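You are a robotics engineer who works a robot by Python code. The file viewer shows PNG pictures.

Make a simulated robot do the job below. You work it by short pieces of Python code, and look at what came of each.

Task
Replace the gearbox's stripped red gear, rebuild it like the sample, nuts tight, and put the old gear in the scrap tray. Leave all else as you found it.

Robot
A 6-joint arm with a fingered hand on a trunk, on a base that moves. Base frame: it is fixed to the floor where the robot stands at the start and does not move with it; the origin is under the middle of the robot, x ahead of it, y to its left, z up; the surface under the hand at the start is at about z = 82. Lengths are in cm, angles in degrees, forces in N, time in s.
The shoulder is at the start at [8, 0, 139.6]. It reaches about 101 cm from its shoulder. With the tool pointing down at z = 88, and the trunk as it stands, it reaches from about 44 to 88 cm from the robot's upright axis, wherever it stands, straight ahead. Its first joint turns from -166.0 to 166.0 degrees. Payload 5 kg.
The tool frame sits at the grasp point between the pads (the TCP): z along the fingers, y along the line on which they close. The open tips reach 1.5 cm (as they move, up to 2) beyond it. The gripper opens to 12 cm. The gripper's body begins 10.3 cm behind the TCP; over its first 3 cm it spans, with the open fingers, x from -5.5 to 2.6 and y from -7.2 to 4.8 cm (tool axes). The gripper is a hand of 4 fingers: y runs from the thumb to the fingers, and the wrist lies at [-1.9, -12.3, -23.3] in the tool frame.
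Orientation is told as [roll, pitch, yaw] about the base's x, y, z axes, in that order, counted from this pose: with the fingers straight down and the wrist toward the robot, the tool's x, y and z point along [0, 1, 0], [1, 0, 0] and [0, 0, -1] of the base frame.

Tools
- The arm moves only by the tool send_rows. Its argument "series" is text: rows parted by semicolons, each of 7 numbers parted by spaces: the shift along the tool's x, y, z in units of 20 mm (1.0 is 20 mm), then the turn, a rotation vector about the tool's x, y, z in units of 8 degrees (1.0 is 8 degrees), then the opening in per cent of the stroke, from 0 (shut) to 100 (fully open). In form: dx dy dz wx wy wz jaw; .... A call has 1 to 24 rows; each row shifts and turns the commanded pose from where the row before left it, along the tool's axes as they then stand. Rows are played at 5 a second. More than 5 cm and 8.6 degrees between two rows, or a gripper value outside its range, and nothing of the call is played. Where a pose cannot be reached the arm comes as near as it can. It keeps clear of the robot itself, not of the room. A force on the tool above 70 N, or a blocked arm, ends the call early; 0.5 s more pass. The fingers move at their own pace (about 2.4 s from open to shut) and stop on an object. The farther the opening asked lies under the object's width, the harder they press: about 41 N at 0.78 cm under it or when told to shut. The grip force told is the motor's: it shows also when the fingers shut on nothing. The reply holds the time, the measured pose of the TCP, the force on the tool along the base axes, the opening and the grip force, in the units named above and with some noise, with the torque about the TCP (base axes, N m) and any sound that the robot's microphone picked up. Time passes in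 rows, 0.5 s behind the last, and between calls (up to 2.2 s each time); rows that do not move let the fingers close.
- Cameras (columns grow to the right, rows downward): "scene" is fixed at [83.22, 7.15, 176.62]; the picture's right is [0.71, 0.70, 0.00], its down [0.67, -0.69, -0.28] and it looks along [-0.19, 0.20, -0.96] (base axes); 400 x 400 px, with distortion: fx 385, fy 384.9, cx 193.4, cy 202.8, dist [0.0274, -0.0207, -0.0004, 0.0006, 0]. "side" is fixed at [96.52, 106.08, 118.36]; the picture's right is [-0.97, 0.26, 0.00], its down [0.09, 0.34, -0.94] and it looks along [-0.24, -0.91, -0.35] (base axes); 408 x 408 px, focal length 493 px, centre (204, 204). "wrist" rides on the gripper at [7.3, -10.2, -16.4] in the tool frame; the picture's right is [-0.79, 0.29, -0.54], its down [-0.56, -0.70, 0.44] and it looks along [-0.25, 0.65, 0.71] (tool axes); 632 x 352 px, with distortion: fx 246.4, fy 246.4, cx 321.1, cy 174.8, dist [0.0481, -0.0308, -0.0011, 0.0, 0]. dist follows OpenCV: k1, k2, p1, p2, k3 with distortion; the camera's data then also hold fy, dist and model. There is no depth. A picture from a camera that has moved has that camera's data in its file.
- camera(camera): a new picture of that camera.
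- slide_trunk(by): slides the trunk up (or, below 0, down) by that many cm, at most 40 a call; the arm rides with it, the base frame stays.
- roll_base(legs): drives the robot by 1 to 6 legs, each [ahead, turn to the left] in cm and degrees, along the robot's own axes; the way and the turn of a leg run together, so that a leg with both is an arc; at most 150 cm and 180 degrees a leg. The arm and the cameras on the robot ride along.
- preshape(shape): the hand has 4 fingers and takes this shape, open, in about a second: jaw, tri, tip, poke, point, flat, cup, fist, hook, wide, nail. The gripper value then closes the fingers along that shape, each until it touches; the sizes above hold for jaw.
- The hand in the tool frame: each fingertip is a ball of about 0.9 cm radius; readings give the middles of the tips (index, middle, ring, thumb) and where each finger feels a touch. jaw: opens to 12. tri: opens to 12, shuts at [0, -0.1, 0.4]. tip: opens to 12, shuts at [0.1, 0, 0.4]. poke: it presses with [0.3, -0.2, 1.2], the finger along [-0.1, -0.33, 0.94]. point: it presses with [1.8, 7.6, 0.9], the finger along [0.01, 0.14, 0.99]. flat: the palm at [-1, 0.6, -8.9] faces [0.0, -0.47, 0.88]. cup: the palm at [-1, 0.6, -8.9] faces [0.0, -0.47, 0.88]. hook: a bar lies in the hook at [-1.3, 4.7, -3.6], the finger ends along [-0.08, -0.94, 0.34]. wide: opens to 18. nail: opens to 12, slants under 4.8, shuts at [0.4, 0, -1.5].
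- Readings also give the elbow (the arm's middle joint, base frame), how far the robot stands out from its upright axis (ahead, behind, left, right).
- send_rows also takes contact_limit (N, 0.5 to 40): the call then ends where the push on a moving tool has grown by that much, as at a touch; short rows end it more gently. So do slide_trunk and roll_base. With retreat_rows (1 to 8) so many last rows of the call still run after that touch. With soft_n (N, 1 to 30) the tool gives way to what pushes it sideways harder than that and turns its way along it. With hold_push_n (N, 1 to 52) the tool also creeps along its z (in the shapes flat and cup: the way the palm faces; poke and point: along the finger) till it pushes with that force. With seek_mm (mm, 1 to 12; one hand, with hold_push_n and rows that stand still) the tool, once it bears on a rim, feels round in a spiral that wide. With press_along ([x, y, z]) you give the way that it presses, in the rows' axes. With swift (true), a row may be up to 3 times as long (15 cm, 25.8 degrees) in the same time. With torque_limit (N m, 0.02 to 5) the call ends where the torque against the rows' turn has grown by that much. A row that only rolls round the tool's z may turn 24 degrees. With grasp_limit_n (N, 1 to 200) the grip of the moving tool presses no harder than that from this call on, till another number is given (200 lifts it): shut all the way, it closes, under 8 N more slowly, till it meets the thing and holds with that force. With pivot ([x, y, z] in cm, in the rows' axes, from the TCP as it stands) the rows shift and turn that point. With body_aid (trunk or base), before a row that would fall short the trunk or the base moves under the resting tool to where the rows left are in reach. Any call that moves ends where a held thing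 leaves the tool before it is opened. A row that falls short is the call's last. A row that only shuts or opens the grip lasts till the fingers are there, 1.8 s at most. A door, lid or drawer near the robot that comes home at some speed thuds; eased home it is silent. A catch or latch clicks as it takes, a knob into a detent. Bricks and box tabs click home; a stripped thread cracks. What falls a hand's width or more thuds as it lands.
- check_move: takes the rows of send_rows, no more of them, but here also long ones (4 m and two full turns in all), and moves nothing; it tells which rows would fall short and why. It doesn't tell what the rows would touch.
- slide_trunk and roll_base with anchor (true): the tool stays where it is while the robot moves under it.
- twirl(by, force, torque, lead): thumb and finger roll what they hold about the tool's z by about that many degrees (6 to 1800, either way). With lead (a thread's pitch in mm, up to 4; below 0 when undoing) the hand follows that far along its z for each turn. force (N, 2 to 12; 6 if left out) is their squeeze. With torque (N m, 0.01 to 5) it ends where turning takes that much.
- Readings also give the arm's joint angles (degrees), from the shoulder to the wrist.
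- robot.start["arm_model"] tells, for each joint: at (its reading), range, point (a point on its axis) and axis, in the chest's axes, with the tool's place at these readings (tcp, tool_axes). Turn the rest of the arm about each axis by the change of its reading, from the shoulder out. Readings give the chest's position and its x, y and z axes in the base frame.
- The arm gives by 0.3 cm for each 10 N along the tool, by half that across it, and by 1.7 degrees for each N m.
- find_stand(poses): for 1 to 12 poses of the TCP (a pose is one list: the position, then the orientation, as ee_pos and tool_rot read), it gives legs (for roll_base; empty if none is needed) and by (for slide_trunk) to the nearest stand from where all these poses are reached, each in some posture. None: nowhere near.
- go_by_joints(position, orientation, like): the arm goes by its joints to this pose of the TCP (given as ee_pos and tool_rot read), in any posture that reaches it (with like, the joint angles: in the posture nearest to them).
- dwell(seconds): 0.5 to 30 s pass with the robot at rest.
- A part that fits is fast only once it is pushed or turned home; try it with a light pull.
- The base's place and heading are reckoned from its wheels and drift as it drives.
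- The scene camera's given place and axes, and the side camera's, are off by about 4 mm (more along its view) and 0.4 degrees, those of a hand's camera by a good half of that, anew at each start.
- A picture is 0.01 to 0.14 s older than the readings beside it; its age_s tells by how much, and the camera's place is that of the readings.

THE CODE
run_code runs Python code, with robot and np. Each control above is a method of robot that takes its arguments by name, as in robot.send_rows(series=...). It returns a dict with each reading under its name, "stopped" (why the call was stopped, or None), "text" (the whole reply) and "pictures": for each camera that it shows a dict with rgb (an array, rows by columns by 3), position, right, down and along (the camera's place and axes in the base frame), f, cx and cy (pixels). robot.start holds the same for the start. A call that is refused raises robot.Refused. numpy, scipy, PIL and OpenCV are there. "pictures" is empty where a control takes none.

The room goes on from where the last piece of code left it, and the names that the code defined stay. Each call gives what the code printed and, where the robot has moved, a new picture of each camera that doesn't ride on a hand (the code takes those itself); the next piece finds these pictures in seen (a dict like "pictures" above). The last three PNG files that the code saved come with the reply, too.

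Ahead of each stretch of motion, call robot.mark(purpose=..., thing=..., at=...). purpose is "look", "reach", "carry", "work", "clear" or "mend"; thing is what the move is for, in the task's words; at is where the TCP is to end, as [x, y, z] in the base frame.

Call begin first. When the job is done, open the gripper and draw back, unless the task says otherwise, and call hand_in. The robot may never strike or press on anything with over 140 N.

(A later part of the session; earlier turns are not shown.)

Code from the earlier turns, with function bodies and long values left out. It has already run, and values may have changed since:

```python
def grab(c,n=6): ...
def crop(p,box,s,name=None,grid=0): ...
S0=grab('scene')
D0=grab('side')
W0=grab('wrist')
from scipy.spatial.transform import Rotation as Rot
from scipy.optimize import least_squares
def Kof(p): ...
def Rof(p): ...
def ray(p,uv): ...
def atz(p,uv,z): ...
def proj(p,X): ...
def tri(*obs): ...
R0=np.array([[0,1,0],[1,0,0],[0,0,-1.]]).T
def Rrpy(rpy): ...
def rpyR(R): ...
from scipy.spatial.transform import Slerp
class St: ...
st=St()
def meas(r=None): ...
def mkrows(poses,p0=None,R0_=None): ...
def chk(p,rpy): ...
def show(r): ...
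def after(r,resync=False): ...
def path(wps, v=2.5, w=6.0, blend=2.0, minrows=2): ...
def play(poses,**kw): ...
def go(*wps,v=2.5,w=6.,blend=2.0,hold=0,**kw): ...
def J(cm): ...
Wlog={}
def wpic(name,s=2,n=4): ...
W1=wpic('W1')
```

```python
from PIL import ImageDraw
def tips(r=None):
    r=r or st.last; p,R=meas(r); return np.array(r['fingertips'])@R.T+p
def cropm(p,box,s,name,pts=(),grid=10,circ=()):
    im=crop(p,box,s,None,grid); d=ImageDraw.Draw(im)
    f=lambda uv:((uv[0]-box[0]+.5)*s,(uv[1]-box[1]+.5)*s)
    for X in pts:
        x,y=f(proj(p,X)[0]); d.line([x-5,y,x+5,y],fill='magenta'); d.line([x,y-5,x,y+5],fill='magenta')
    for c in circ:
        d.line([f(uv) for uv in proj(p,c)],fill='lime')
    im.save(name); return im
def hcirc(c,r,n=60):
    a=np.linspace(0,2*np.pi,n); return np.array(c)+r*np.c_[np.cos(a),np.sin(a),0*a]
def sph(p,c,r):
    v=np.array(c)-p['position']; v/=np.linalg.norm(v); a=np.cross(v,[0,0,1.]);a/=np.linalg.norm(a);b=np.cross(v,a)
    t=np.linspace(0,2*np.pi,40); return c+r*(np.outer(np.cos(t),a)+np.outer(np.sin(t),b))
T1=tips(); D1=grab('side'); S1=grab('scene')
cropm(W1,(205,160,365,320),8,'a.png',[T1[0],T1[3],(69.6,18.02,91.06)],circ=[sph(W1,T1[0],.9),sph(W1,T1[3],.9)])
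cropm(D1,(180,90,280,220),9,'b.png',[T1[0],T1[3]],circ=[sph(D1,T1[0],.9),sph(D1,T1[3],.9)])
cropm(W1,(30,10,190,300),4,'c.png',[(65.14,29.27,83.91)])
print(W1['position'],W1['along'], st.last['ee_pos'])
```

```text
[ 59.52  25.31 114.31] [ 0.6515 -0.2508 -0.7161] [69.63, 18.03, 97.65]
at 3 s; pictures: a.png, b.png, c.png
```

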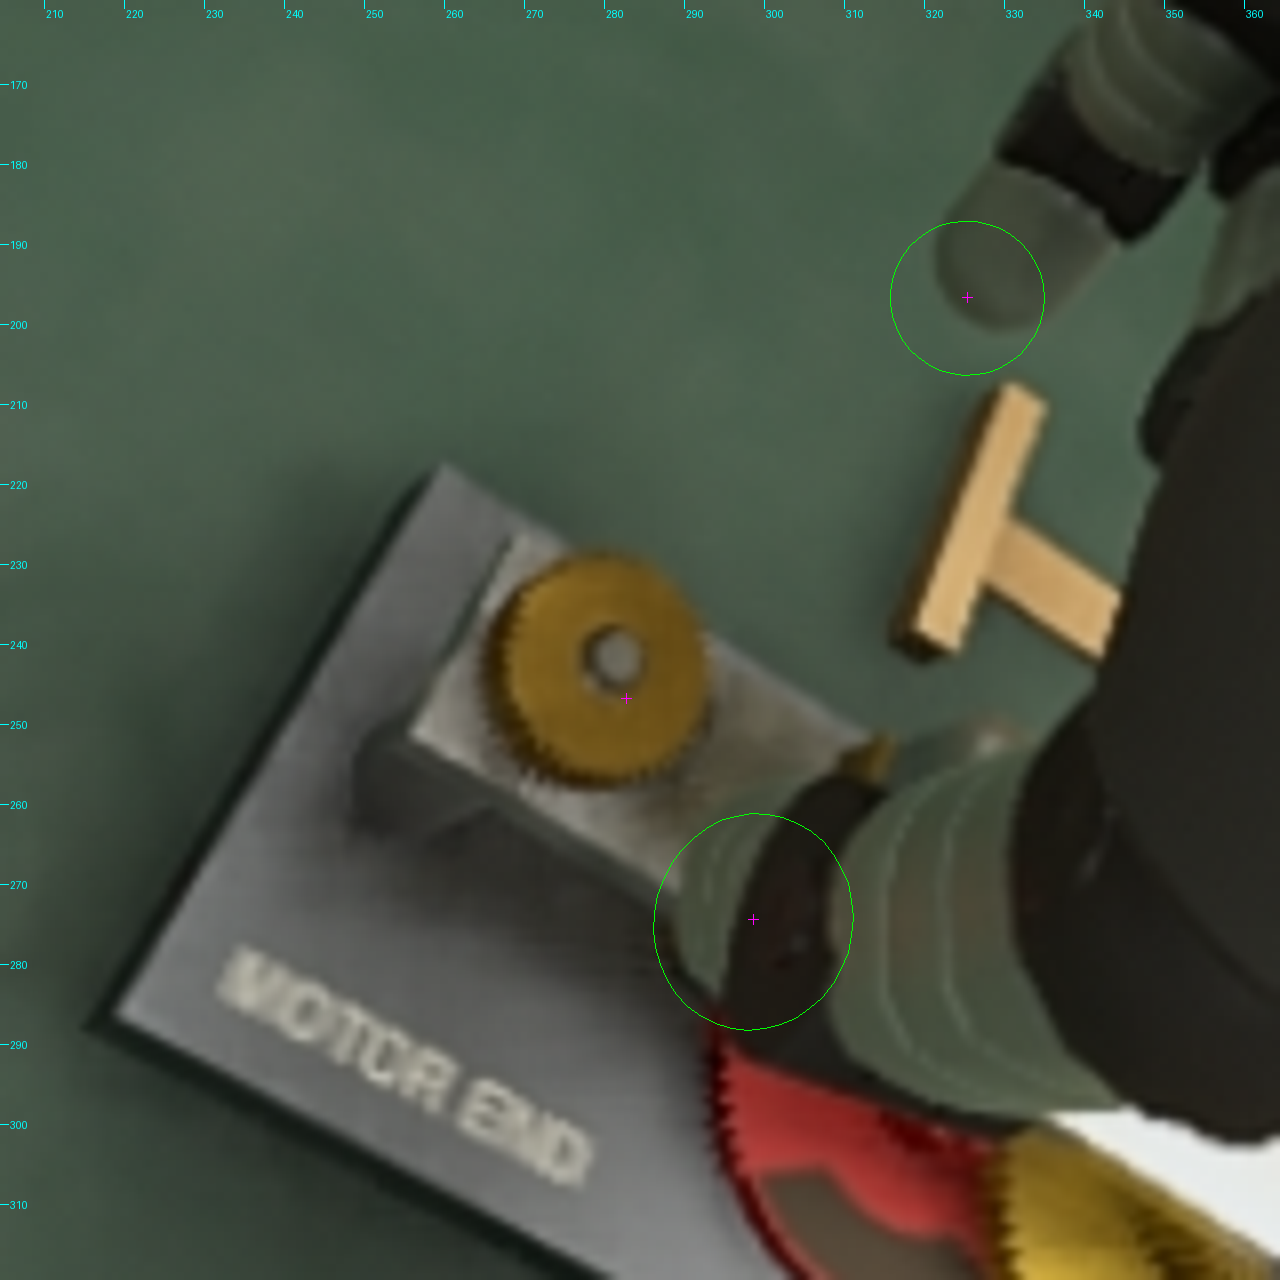

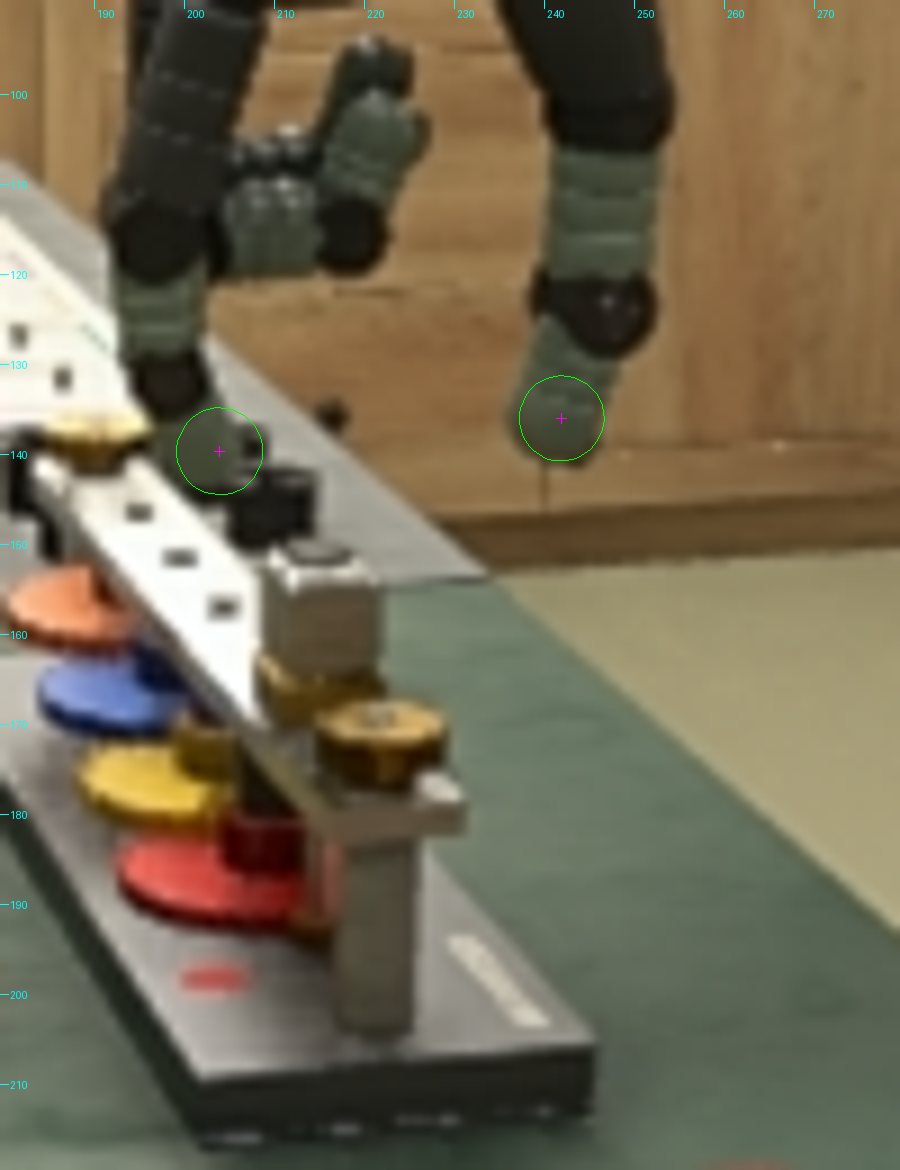

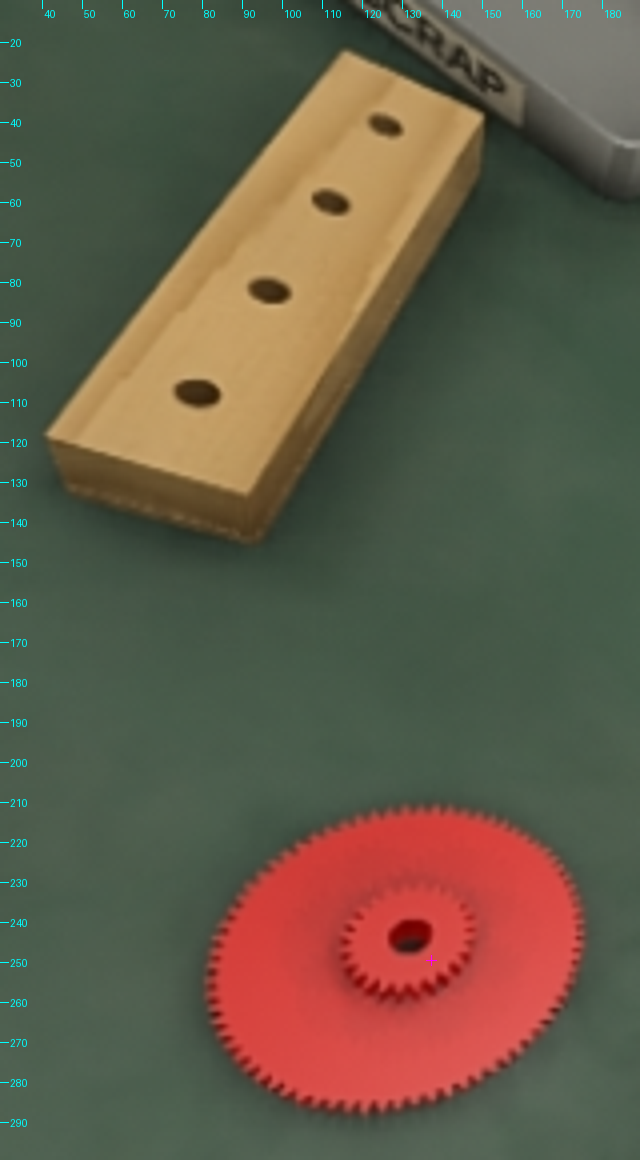

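```python
for i in range(3):
    r=robot.camera(camera='wrist'); p=r['pictures']['wrist']; print(p['position'],p['right'],p['down'],p['along'],[k for k in r if k not in('pictures',)])
for P,rd in [(W0,robot.start),(W1,st.last)]:
    p,R=meas(rd); print(R.T@(P['position']-p), (Rof(P)@R).round(4))
print(robot.check_move(series='0 0 0 0 0 0 46')['text'])
print(tips())
```

```text
[ 59.52  25.31 114.31] [ 0.2885 -0.7909  0.5396] [-0.7017 -0.5581 -0.4429] [ 0.6515 -0.2508 -0.7161] ['stopped', 'text', 'taken']
[ 59.52  25.31 114.31] [ 0.2885 -0.7909  0.5396] [-0.7017 -0.5581 -0.4429] [ 0.6515 -0.2508 -0.7161] ['stopped', 'text', 'taken']
[ 59.52  25.31 114.31] [ 0.2885 -0.7909  0.5396] [-0.7017 -0.5581 -0.4429] [ 0.6515 -0.2508 -0.7161] ['stopped', 'text', 'taken']
[  7.28880431 -10.07       -16.49730377] [[-0.7886  0.2886 -0.5431]
 [-0.5606 -0.7004  0.4416]
 [-0.2529  0.6527  0.7142]]
[  7.30903524 -10.13906177 -16.62959802] [[-0.79    0.2876 -0.5415]
 [-0.5589 -0.7009  0.4431]
 [-0.252   0.6527  0.7145]]
every row is in reach
fingertips at the last pose, as now bent (base frame): [[73.4, 18.2, 97.1], [69.4, 17.0, 103.1], [68.9, 14.9, 104.1], [65.9, 18.2, 97.3]]
[[ 73.21905215  18.06094243  97.10378828]
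 [ 69.24961356  16.78038513 103.15849969]
 [ 68.7413883   14.71860803 104.17579133]
 [ 65.68949992  18.05050611  97.36691238]]
at 3 s; pictures: scene, side
```

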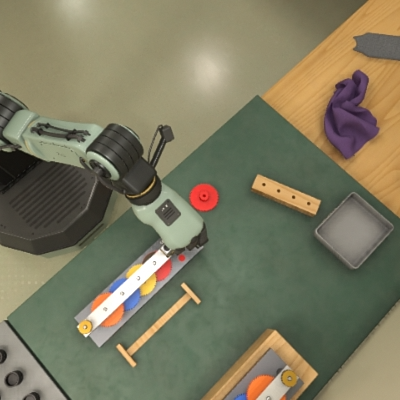

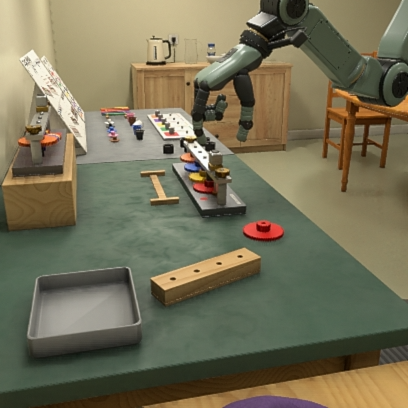

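```python
crop(W1,(290,270,480,352),7,'a.png',10)
crop(D0,(140,235,275,315),9,'b.png',10)
crop(S0,(240,165,330,225),12,'c.png',10)
def blob(p,uv,r=4,dark=True):
    g=p['rgb'].astype(float).mean(2); u,v=int(round(uv[0])),int(round(uv[1]))
    w=g[v-r:v+r+1,u-r:u+r+1]; bg=np.median(np.r_[w[0],w[-1],w[:,0],w[:,-1]])
    m=np.clip((bg-w) if dark else (w-bg),0,None); m=np.clip(m-.25*m.max(),0,None)
    yy,xx=np.mgrid[v-r:v+r+1,u-r:u+r+1]; return (round((m*xx).sum()/m.sum(),2),round((m*yy).sum()/m.sum(),2))
H={'S0':[blob(S0,u,4) for u in[(263.5,184.3),(278.3,190.5),(293.2,197),(308.3,203.3)]],
'D0':[blob(D0,u,5) for u in[(240,256),(218.7,263.3),(196.3,270.5),(172.5,278.3)]],
'W0':[blob(W0,u,5) for u in[(213.3,176.4),(218.8,155.4),(223.8,136.6),(228.2,119.5)]],
'W1':[blob(W1,u,8) for u in[(78.6,107.5),(96.7,82),(112,59.8),(125.6,40.6)]]}
print(H)
```

```text
{'S0': [(np.float64(263.37), np.float64(184.07)), (np.float64(278.11), np.float64(190.41)), (np.float64(293.07), np.float64(196.79)), (np.float64(308.14), np.float64(203.03))], 'D0': [(np.float64(239.61), np.float64(256.0)), (np.float64(218.67), np.float64(263.06)), (np.float64(196.32), np.float64(270.49)), (np.float64(172.51), np.float64(278.37))], 'W0': [(np.float64(213.42), np.float64(176.65)), (np.float64(218.91), np.float64(155.64)), (np.float64(223.86), np.float64(136.74)), (np.float64(228.27), np.float64(119.69))], 'W1': [(np.float64(79.09), np.float64(107.86)), (np.float64(97.06), np.float64(82.37)), (np.float64(112.37), np.float64(60.2)), (np.float64(126.0), np.float64(40.99))]}
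at 3 s; pictures: a.png, b.png, c.png
```

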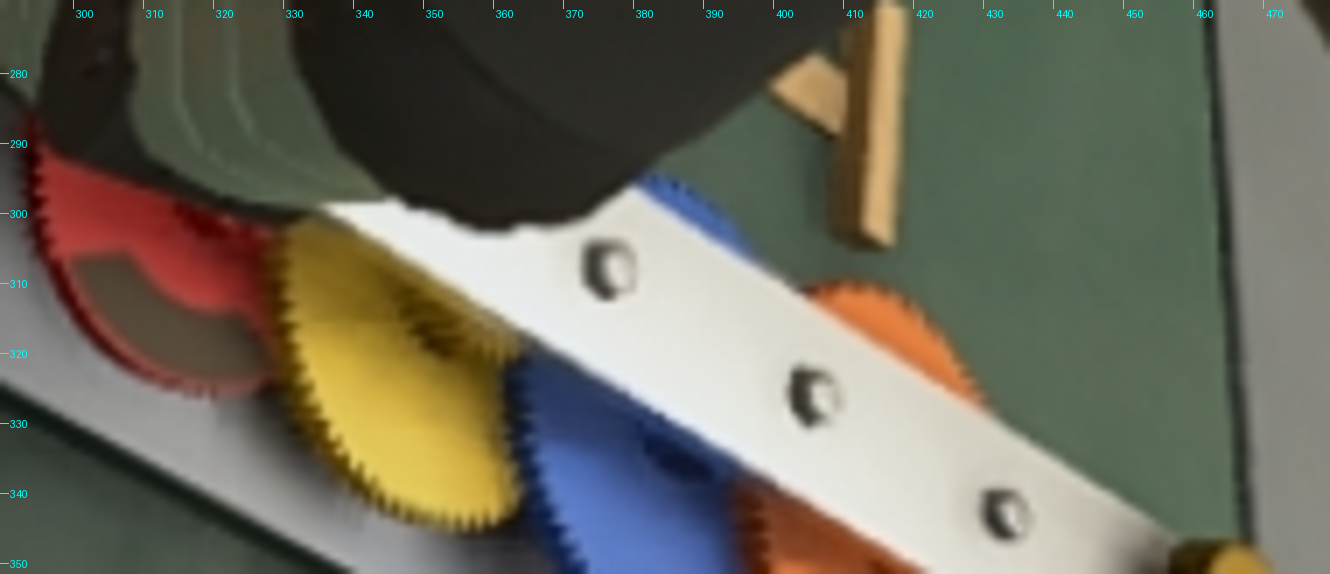

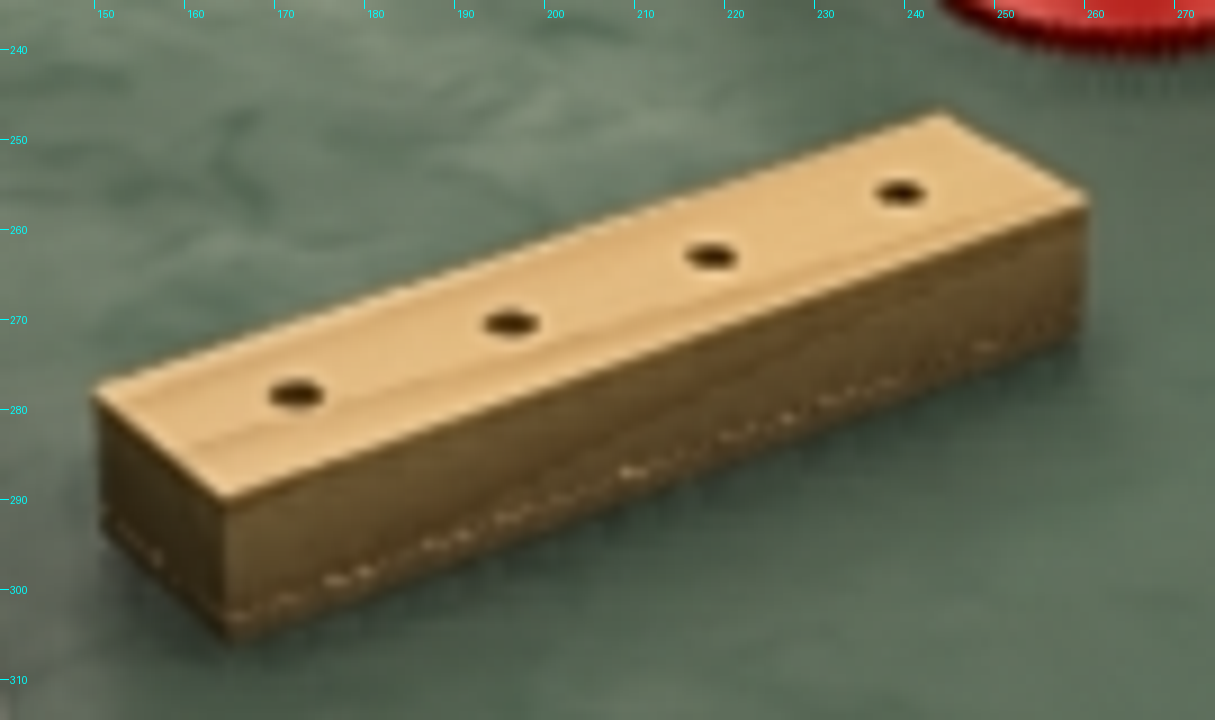

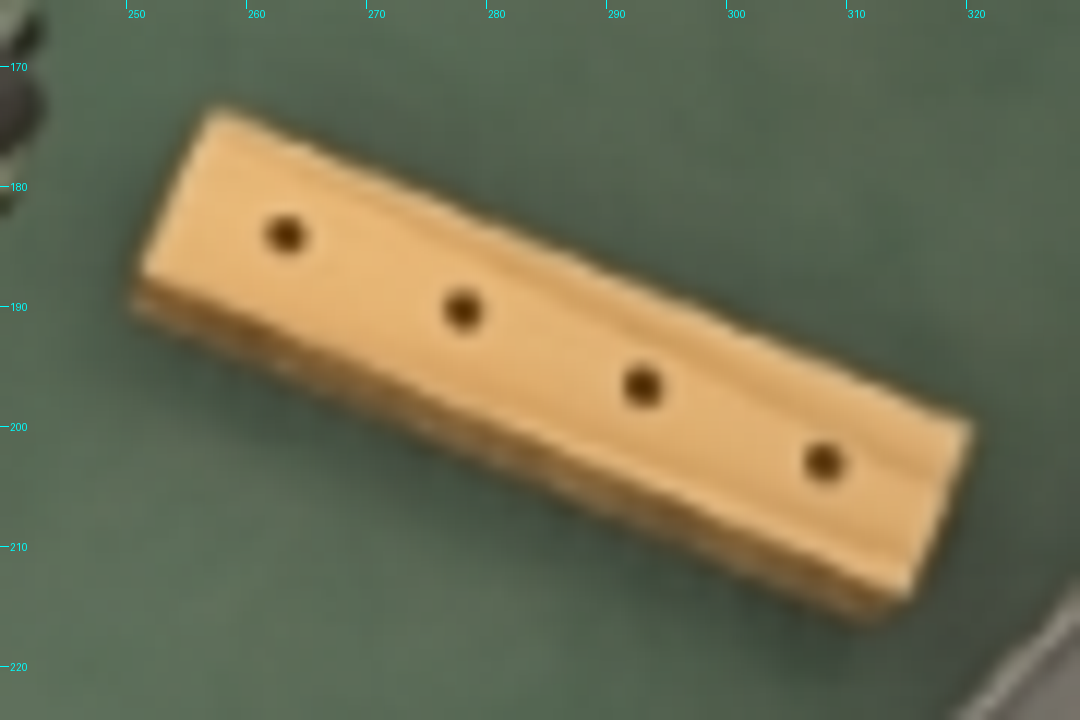

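```python
W0['ee']=meas(robot.start)
HE_t=np.array([7.3,-10.15,-16.5]); HE_R=(Rof(W0)@W0['ee'][1]+Rof(W1)@W1['ee'][1])/2
u_,_,v_=np.linalg.svd(HE_R); HE_R=u_@v_
views={'S0':S0,'D0':D0,'W0':W0,'W1':W1}
OBS={'nutA':{'S0':(183.9,232.9),'D0':(221.6,169.2),'W1':(281.6,241.6)},
'nutB':{'S0':(84.4,326.5),'D0':(190,136.5),'W0':(473.4,347.6)},
'new':{'S0':(203.7,195.3),'D0':(262.9,222.5),'W0':(255,268),'W1':(132,243.2)},
'c1':{'S0':(203,246.3),'D0':(202,209),'W1':(259.8,217),'W0':(322.5,245)},
'c2':{'S0':(177.8,220.8),'D0':(245.3,205.3),'W1':(218.5,286.5)},
'c3':{'S0':(98.7,347),'D0':(172,162.7)},
'sY':{'S0':(137.7,277.6),'D0':(204.3,156.7),'W0':(409.6,310),'W1':(377.3,308)},
'sB':{'S0':(121.5,293),'D0':(199.5,151.2),'W0':(429.5,323),'W1':(406.7,326)},
'sO':{'S0':(104.7,308.6),'D0':(195,146.1),'W0':(448.2,335.2),'W1':(433.7,343)},
'sR':{'S0':(153.7,262.4),'W0':(389,297)},
'motor':{'S0':(166.3,247.2),'D0':(214.5,150.6)},
'rk1':{'S0':(257.2,173),'D0':(244,246.5),'W1':(40.5,118),'W0':(194.5,187.5)},
'rk2':{'S0':(251,187),'D0':(260.7,256.6),'W1':(91.5,132.7),'W0':(223.3,194.3)},
'rk3':{'S0':(315.2,214.5),'D0':(164.5,289.8),'W1':(150.5,38),'W0':(241.8,114)},
'rk4':{'S0':(320.7,200),'D0':(149.5,277.8),'W1':(115.5,21.5),'W0':(219.7,105)},
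}
for i in range(4): OBS['h%d'%(i+1)]={k:H[k][i] for k in H}
KNOWN=[('D0',T1[3],(241.0,136.3),0.7),('D0',T1[0],(202.3,138.7),1.0)]  # view, 3D, pixel, sigma
def corr(p,x):
    q=dict(p); Rm=Rot.from_rotvec(np.radians(x[3:6])).as_matrix()@Rof(p)
    q['position']=np.array(p['position'])+Rof(p).T@x[:3]; q['right'],q['down'],q['along']=Rm; return q
def wnom(p):
    q=dict(p); e,R=p['ee']; q['position']=e+R@HE_t; q['right'],q['down'],q['along']=HE_R@R.T; return q
CAL={'S':np.zeros(6),'D':np.zeros(6),'W':np.zeros(6)}; PT={}; VW={}
def cal(p,kind=None):
    if 'ee' in p: return corr(wnom(p),CAL['W'])
    return corr(p,CAL['S' if p['rgb'].shape[0]==400 else 'D'])
def BA(extra=None,verbose=True):
    names=list(OBS); wv=[k for k in views if k[0]=='W']
    X0=[PT[n] if n in PT else tri(*[(cal(views[k]),uv) for k,uv in OBS[n].items()])[0] for n in names]
    x0=np.r_[CAL['S'],CAL['D'],CAL['W'],np.zeros(6*len(wv)),np.ravel(X0)]
    def unpack(x):
        C={'S':x[:6],'D':x[6:12],'W':x[12:18]}; V={}
        for k,p in views.items():
            V[k]=corr(corr(wnom(p),C['W']),x[18+6*wv.index(k):24+6*wv.index(k)]) if k[0]=='W' else corr(p,C[k[0]])
        return C,V,dict(zip(names,x[18+6*len(wv):].reshape(-1,3)))
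    def f(x):
        C,V,X=unpack(x); res=[C['S']/[.4,.4,.6,.4,.4,.4],C['D']/[.4,.4,.6,.4,.4,.4],C['W']/[.25,.25,.35,.25,.25,.25],x[18:18+6*len(wv)]/np.tile([.04,.04,.04,.07,.07,.07],len(wv))]
        for k in views:
            ns=[n for n in names if k in OBS[n]]
            if ns: res.append(((proj(V[k],[X[n] for n in ns])-[OBS[n][k] for n in ns])/(.5 if k[0]=='W' else .3)).ravel())
        for k,P,uv,sg in KNOWN: res.append((proj(V[k],P)[0]-uv)/sg)
        for grp in LEVEL:
            z=np.array([X[n][2] for n in grp if n in X]); res.append((z-z.mean())/.02)
        if extra: res.append(extra(X))
        return np.concatenate(res)
    s=least_squares(f,x0,loss='soft_l1',f_scale=2); C,V,X=unpack(s.x); CAL.update(C); PT.update(X); VW.update(V)
    sd=np.sqrt(np.diag(np.linalg.inv(s.jac.T@s.jac)))[18+6*len(wv):].reshape(-1,3)
    if verbose:
        print('cost',round(s.cost,1),len(s.fun)-len(s.x),{k:v.round(2) for k,v in C.items()})
        for n,d in zip(names,sd): print(n,X[n].round(2),d.round(2),'maxres %.1f'%max(np.abs(proj(V[k],X[n])[0]-uv).max() for k,uv in OBS[n].items()))
LEVEL=[['nutA','nutB'],['c1','c2','c3'],['sY','sB','sO','sR'],['h1','h2','h3','h4','rk1','rk2','rk3','rk4']]
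BA()
```

```text
cost 685.8 98 {'S': array([ 0.2 , -0.  ,  0.06, -0.14, -0.07,  0.23]), 'D': array([ 0.05, -0.41, -0.32,  0.25, -0.07, -0.11]), 'W': array([-0.25,  0.26,  0.37,  0.14, -0.14,  0.24])}
nutA [69.59 18.41 91.14] [0.14 0.26 0.15] maxres 0.1
nutB [ 68.94 -10.46  91.13] [0.17 0.35 0.15] maxres 0.4
new [65.14 29.67 84.05] [0.14 0.26 0.17] maxres 0.2
c1 [74.07 20.29 84.03] [0.14 0.27 0.16] maxres 0.5
c2 [65.17 20.48 84.02] [0.15 0.27 0.16] maxres 0.5
c3 [ 73.3  -12.57  84.03] [0.17 0.37 0.16] maxres 0.4
sY [69.26  4.27 89.93] [0.15 0.3  0.15] maxres 0.3
sB [69.16 -0.49 89.93] [0.15 0.31 0.15] maxres 0.1
sO [69.03 -5.25 89.94] [0.16 0.33 0.15] maxres 0.1
sR [69.33  9.06 89.93] [0.15 0.29 0.15] maxres 0.1
motor [69.51 13.18 93.54] [0.14 0.27 0.15] maxres 0.1
rk1 [70.87 43.2  84.6 ] [0.15 0.26 0.17] maxres 16.2
rk2 [72.18 39.51 84.57] [0.15 0.26 0.17] maxres 16.7
rk3 [88.05 45.38 84.56] [0.17 0.27 0.17] maxres 13.7
rk4 [86.88 49.04 84.6 ] [0.17 0.28 0.17] maxres 14.3
h1 [73.85 42.19 84.58] [0.15 0.26 0.17] maxres 0.2
h2 [77.6  43.56 84.58] [0.15 0.26 0.17] maxres 0.1
h3 [81.36 44.94 84.58] [0.15 0.27 0.17] maxres 0.1
h4 [85.11 46.32 84.58] [0.15 0.27 0.17] maxres 0.2
at 3 s; pictures: none, as the robot has not moved
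```

```python
OBS['rk1']['D0'],OBS['rk2']['D0']=OBS['rk2']['D0'],OBS['rk1']['D0']
OBS['rk3']['D0'],OBS['rk4']['D0']=OBS['rk4']['D0'],OBS['rk3']['D0']
BA()
w=cal(W1); d=cal(D1)
print(proj(w,T1[[0,3]]), proj(d,T1[[0,3]]))
nA=PT['nutA']
cropm(w,(245,160,365,300),8,'a.png',[T1[0],T1[3],nA],circ=[sph(w,T1[0],.9),sph(w,T1[3],.9),hcirc(nA-[0,0,.15],1.4),hcirc(nA-[0,0,.7],1.4)])
cropm(cal(D0),(195,145,245,215),16,'b.png',[nA-[0,0,k] for k in(0,.5,1,1.5,2,2.5)],circ=[hcirc(nA-[0,0,.15],1.4)])
```

```text
cost 15.5 98 {'S': array([ 0.13,  0.01,  0.03, -0.21, -0.17,  0.26]), 'D': array([ 0.01, -0.39, -0.1 ,  0.23, -0.11, -0.04]), 'W': array([-0.26,  0.19,  0.28,  0.07, -0.09,  0.18])}
nutA [69.61 18.53 91.18] [0.13 0.25 0.14] maxres 0.2
nutB [ 68.96 -10.31  91.17] [0.16 0.33 0.14] maxres 0.4
new [65.17 29.8  84.14] [0.13 0.25 0.16] maxres 0.1
c1 [74.09 20.43 84.11] [0.13 0.26 0.15] maxres 0.5
c2 [65.19 20.61 84.1 ] [0.14 0.26 0.16] maxres 0.5
c3 [ 73.3  -12.4   84.11] [0.17 0.36 0.16] maxres 0.3
sY [69.28  4.41 89.97] [0.14 0.29 0.15] maxres 0.3
sB [69.17 -0.36 89.98] [0.14 0.3  0.15] maxres 0.2
sO [69.05 -5.11 89.98] [0.15 0.32 0.15] maxres 0.1
sR [69.35  9.19 89.98] [0.14 0.28 0.15] maxres 0.1
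motor [69.53 13.31 93.57] [0.13 0.26 0.14] maxres 0.1
rk1 [70.85 43.38 84.71] [0.14 0.25 0.16] maxres 0.4
rk2 [72.21 39.59 84.72] [0.13 0.25 0.16] maxres 0.6
rk3 [88.19 45.48 84.7 ] [0.15 0.26 0.16] maxres 0.4
rk4 [86.79 49.24 84.71] [0.15 0.26 0.16] maxres 0.1
h1 [73.88 42.33 84.7 ] [0.14 0.25 0.16] maxres 0.1
h2 [77.62 43.7  84.7 ] [0.14 0.25 0.16] maxres 0.1
h3 [81.37 45.09 84.7 ] [0.14 0.25 0.16] maxres 0.1
h4 [85.12 46.46 84.7 ] [0.15 0.26 0.16] maxres 0.1
[[328.4581392  194.00815255]
 [301.99979343 272.46557106]] [[202.88787289 139.79880712]
 [240.85560239 136.07228304]]
at 3 s; pictures: a.png, b.png
```

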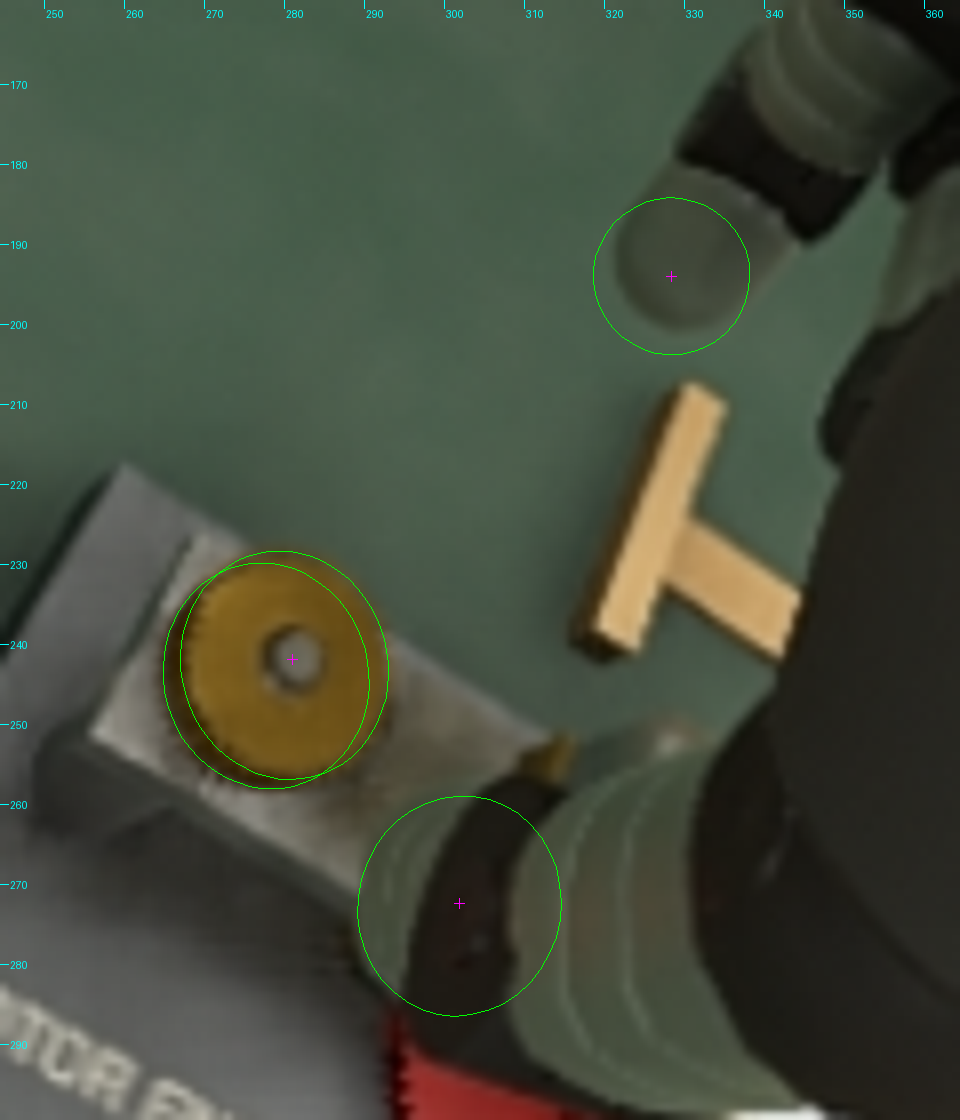

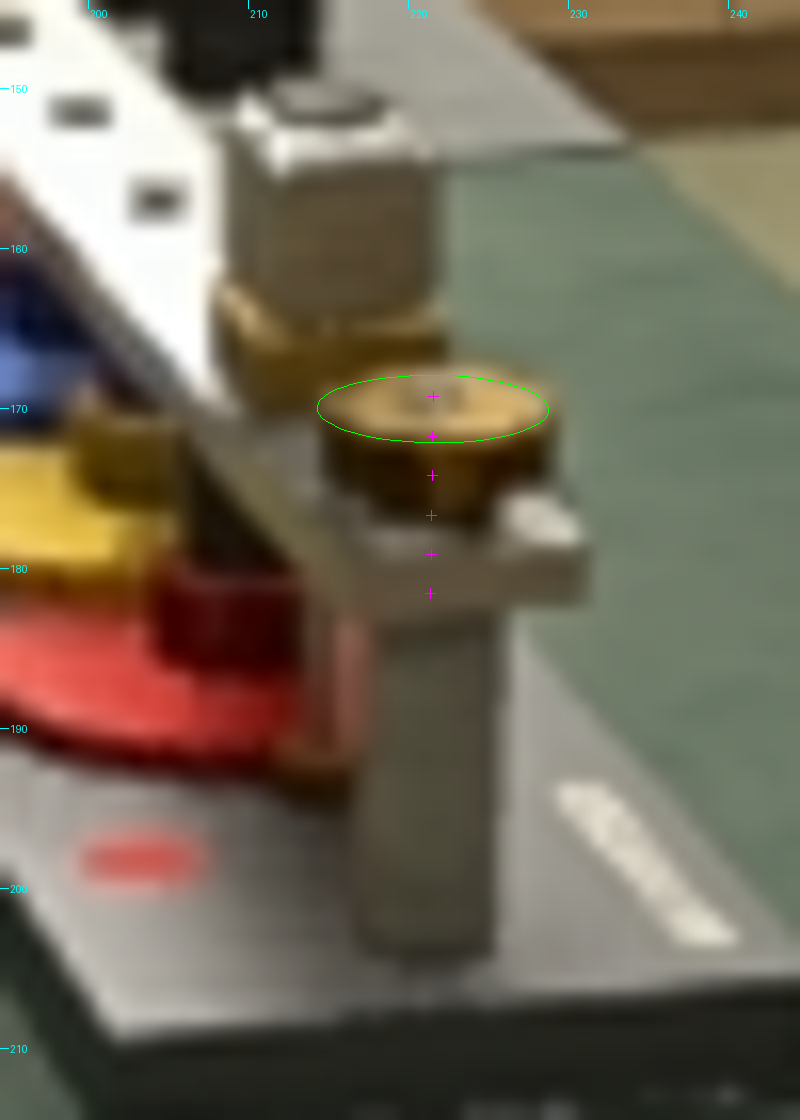

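```python
KNOWN.append(('W1',T1[0],(329.5,192.5),1.0))
BA(verbose=False); print(CAL,PT['nutA'],PT['nutB'])
st.p,st.R=meas()
nA=PT['nutA'].copy()
robot.mark(purpose='reach',thing='motor-end nut',at=[nA[0],nA[1],91.2])
go(((nA[0]+.1,nA[1],91.25),(0,0,0),J(4.0)),v=1.8)
W2=wpic('W2'); D2=grab('side'); T2=tips()
w=cal(W2);d=cal(D2)
cropm(w,(245,160,385,300),7,'a.png',[T2[0],T2[3],nA],circ=[sph(w,T2[0],.75),sph(w,T2[3],.9),hcirc(nA-[0,0,.1],1.4)])
cropm(d,(190,135,260,205),12,'b.png',[T2[0],T2[3],nA])
```

```text
{'S': array([ 0.1046161 ,  0.00342456,  0.0619952 , -0.21243575, -0.15055557,
        0.24968547]), 'D': array([ 0.03174235, -0.35445848, -0.07533213,  0.23207425, -0.12211656,
       -0.02475717]), 'W': array([-0.2944738 ,  0.2697155 ,  0.29084826,  0.06668472, -0.0999174 ,
        0.17165428])} [69.55380666 18.4999132  91.11956396] [ 68.8973999  -10.3467135   91.11149985]
time_s: 4.8
ee_pos: [69.67, 18.58, 91.1]
tool_rot: [0.1, 0.1, 0.0]
contact_force: [0.3, 0.3, 0.6]
torque: [0.01, -0.01, 0.0]
grip_width: 3.82
finger_force: 0.0
shape: tip
fingertips: [[0.08, 2.98, 0.39], [-1.04, -0.48, -5.6], [-3.38, -0.71, -6.46], [-0.03, -3.02, 0.44]]
joint angles: [-18.7, 23.3, 0.0, 91.7, -11.3, -79.7, 17.1]
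elbow: [26.96, 6.04, 103.79]
joints allow a turn about the tool's z of: [100.0, -120.0]
trunk travel left (down, up): [-67.5, 16.5]
robot x, y, heading: [-0.13, -0.04, -0.2]
stands out: [75.5, 29.6, 33.8, 33.8]
chest position: [0.1, 0.13, 139.48]
chest axes: [[1.0, 0.0, 0.0], [0.0, 1.0, -0.0001], [0.0, 0.0001, 1.0]] | STOP: None
at 5 s; pictures: scene, side, w.png, a.png, b.png
```

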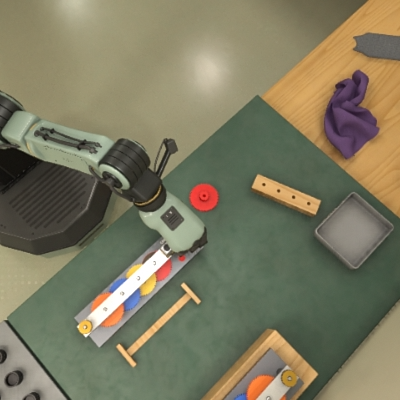

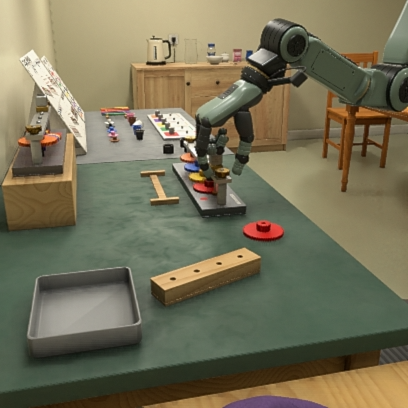

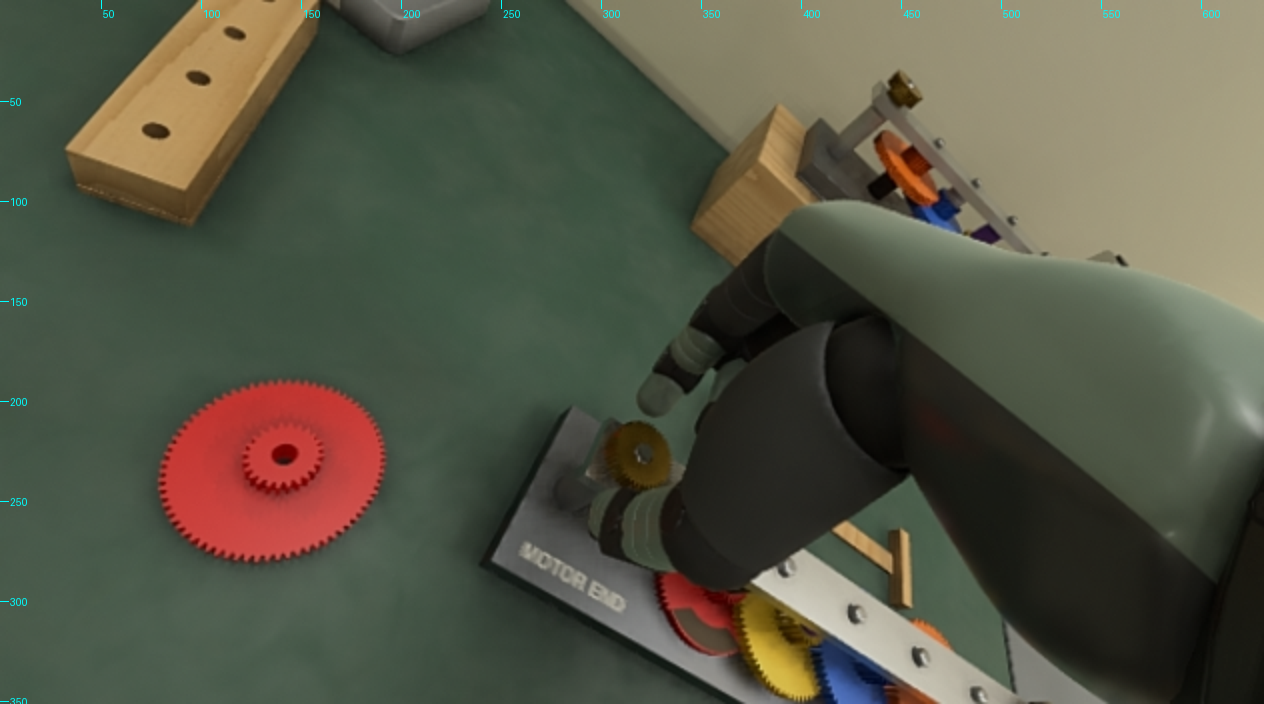

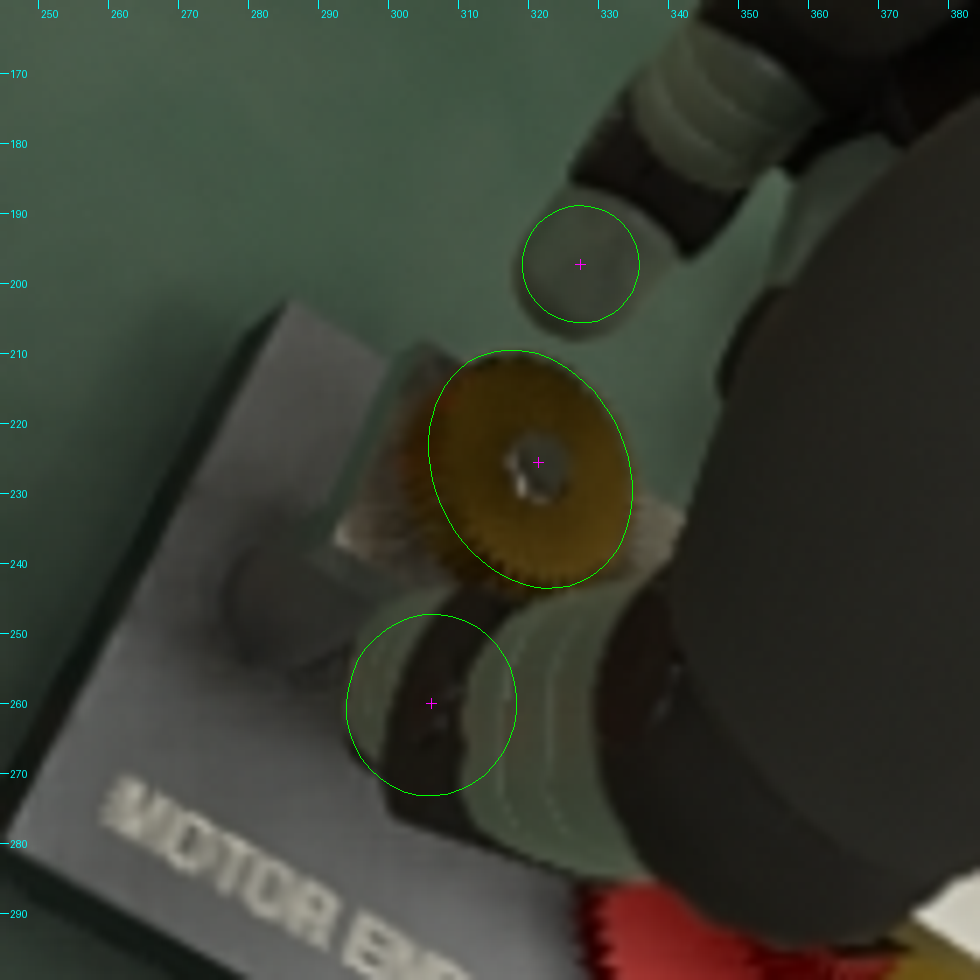

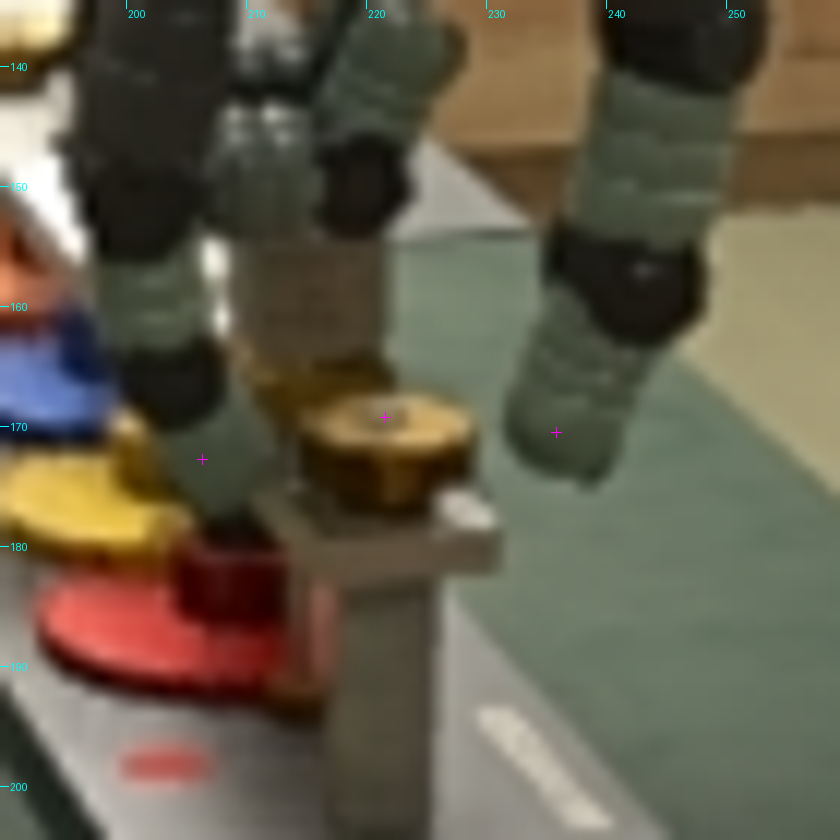

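```python
crop(W2,(390,25,580,145),7,'a.png',10)
crop(W2,(320,260,520,352),7,'b.png',10)
crop(W2,(20,0,200,290),4,'c.png',10)
```

```text
at 5 s; pictures: a.png, b.png, c.png
```

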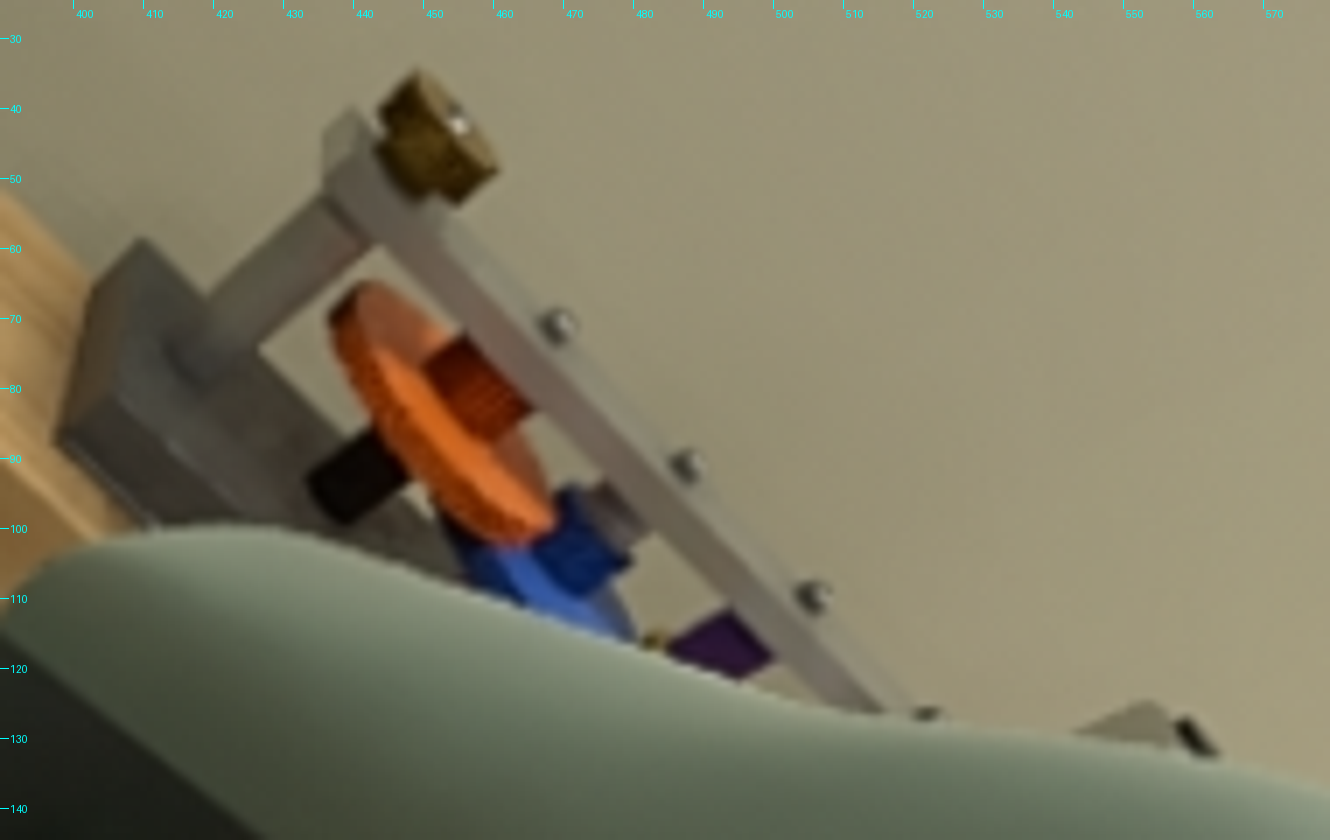

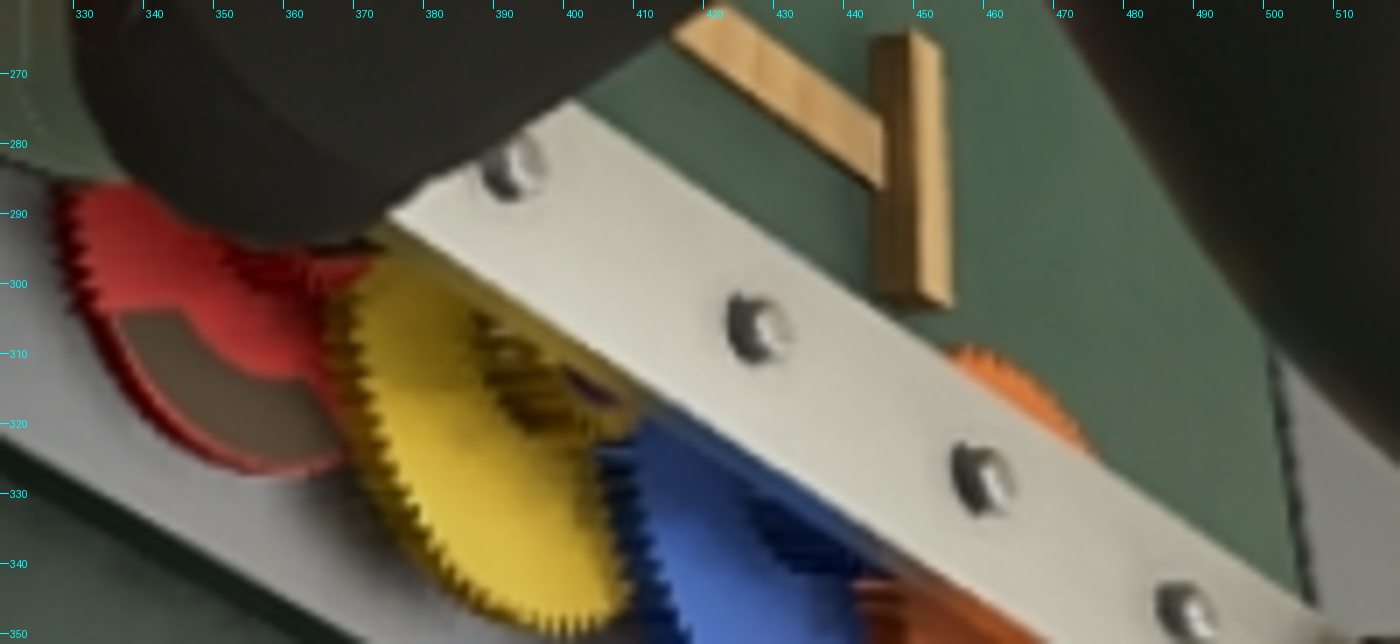

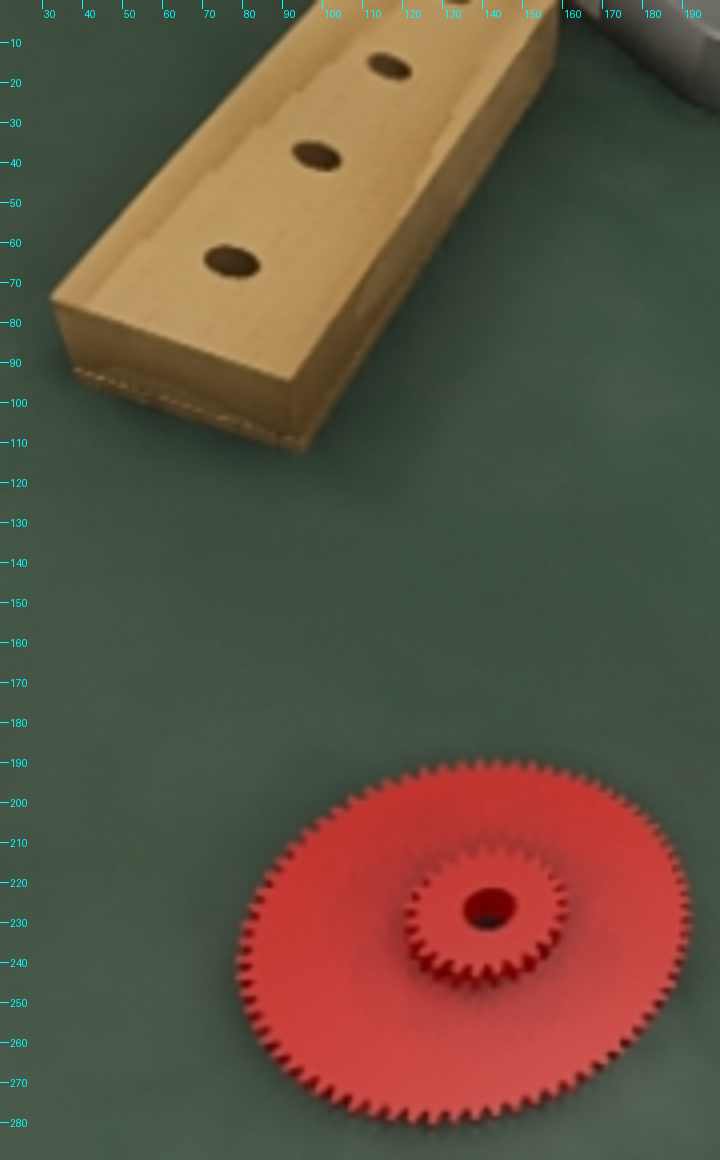

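```python
views['W2']=W2
for n,uv in {'nutA':(321.7,226.0),'new':(141.8,226.5),'c1':(286,202),'c2':(245.3,278.8),'sR':(393.8,283),'sY':(428.9,306.5),'sB':(461,328.2),'sO':(490,347.2),'rk1':(31.8,73.7),'rk2':(92.3,94.3),
   'h1':blob(W2,(77.3,64.8),10),'h2':blob(W2,(98.5,38.5),9),'h3':blob(W2,(116.5,16),8)}.items(): OBS[n]['W2']=uv
KNOWN+= [('W2',T2[0],(326.8,199),1.0),('D0',T2[3],(236.2,170),.7)]
BA(verbose=False); print({k:PT[k].round(2) for k in['nutA','nutB','sR','sY','sB','sO','new','c1']})
robot.mark(purpose='work',thing='motor-end nut',at=[69.6,18.5,91.4])
r=after(robot.twirl(by=-720,force=8,lead=-1.25),resync=True)
D3=grab('side'); W3=wpic('W3')
cropm(cal(D3),(190,135,260,205),12,'b.png',[PT['nutA']])
```

```text
{'nutA': array([69.61, 18.47, 91.07]), 'nutB': array([ 68.98, -10.53,  91.07]), 'sR': array([69.38,  9.07, 89.9 ]), 'sY': array([69.3 ,  4.27, 89.89]), 'sB': array([69.19, -0.52, 89.89]), 'sO': array([69.07, -5.29, 89.9 ]), 'new': array([65.16, 29.79, 84.01]), 'c1': array([74.13, 20.38, 84.  ])}
time_s: 31.9
ee_pos: [69.65, 18.67, 91.35]
tool_rot: [-0.4, 2.1, 67.2]
contact_force: [-0.1, 0.7, -0.8]
torque: [0.01, 0.0, -0.03]
grip_width: 1.97
finger_force: 7.9
shape: tip
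fingertips: [[0.19, 1.86, 0.54], [-1.07, -0.38, -6.89], [-3.29, -0.59, -7.74], [0.01, -2.15, 0.37]]
touch: [[0.16, 1.25, 0.65], -, -, [0.03, -1.52, 0.33]]
joint angles: [-7.1, 33.7, 0.0, 74.8, 29.6, -89.2, -55.5]
elbow: [33.54, 3.19, 108.01]
trunk travel left (down, up): [-67.5, 16.5]
robot x, y, heading: [-0.13, -0.04, -0.2]
stands out: [76.4, 29.6, 33.8, 33.8]
chest position: [0.11, 0.14, 139.48]
chest axes: [[1.0, 0.0, -0.0001], [0.0, 1.0, -0.0002], [0.0001, 0.0002, 1.0]]
heard: pop
fingers rolled: -69.0
strokes: 3
stopped: it has come off its thread and is still held | STOP: it has come off its thread and is still held
at 32 s; pictures: scene, side, w.png, b.png
```

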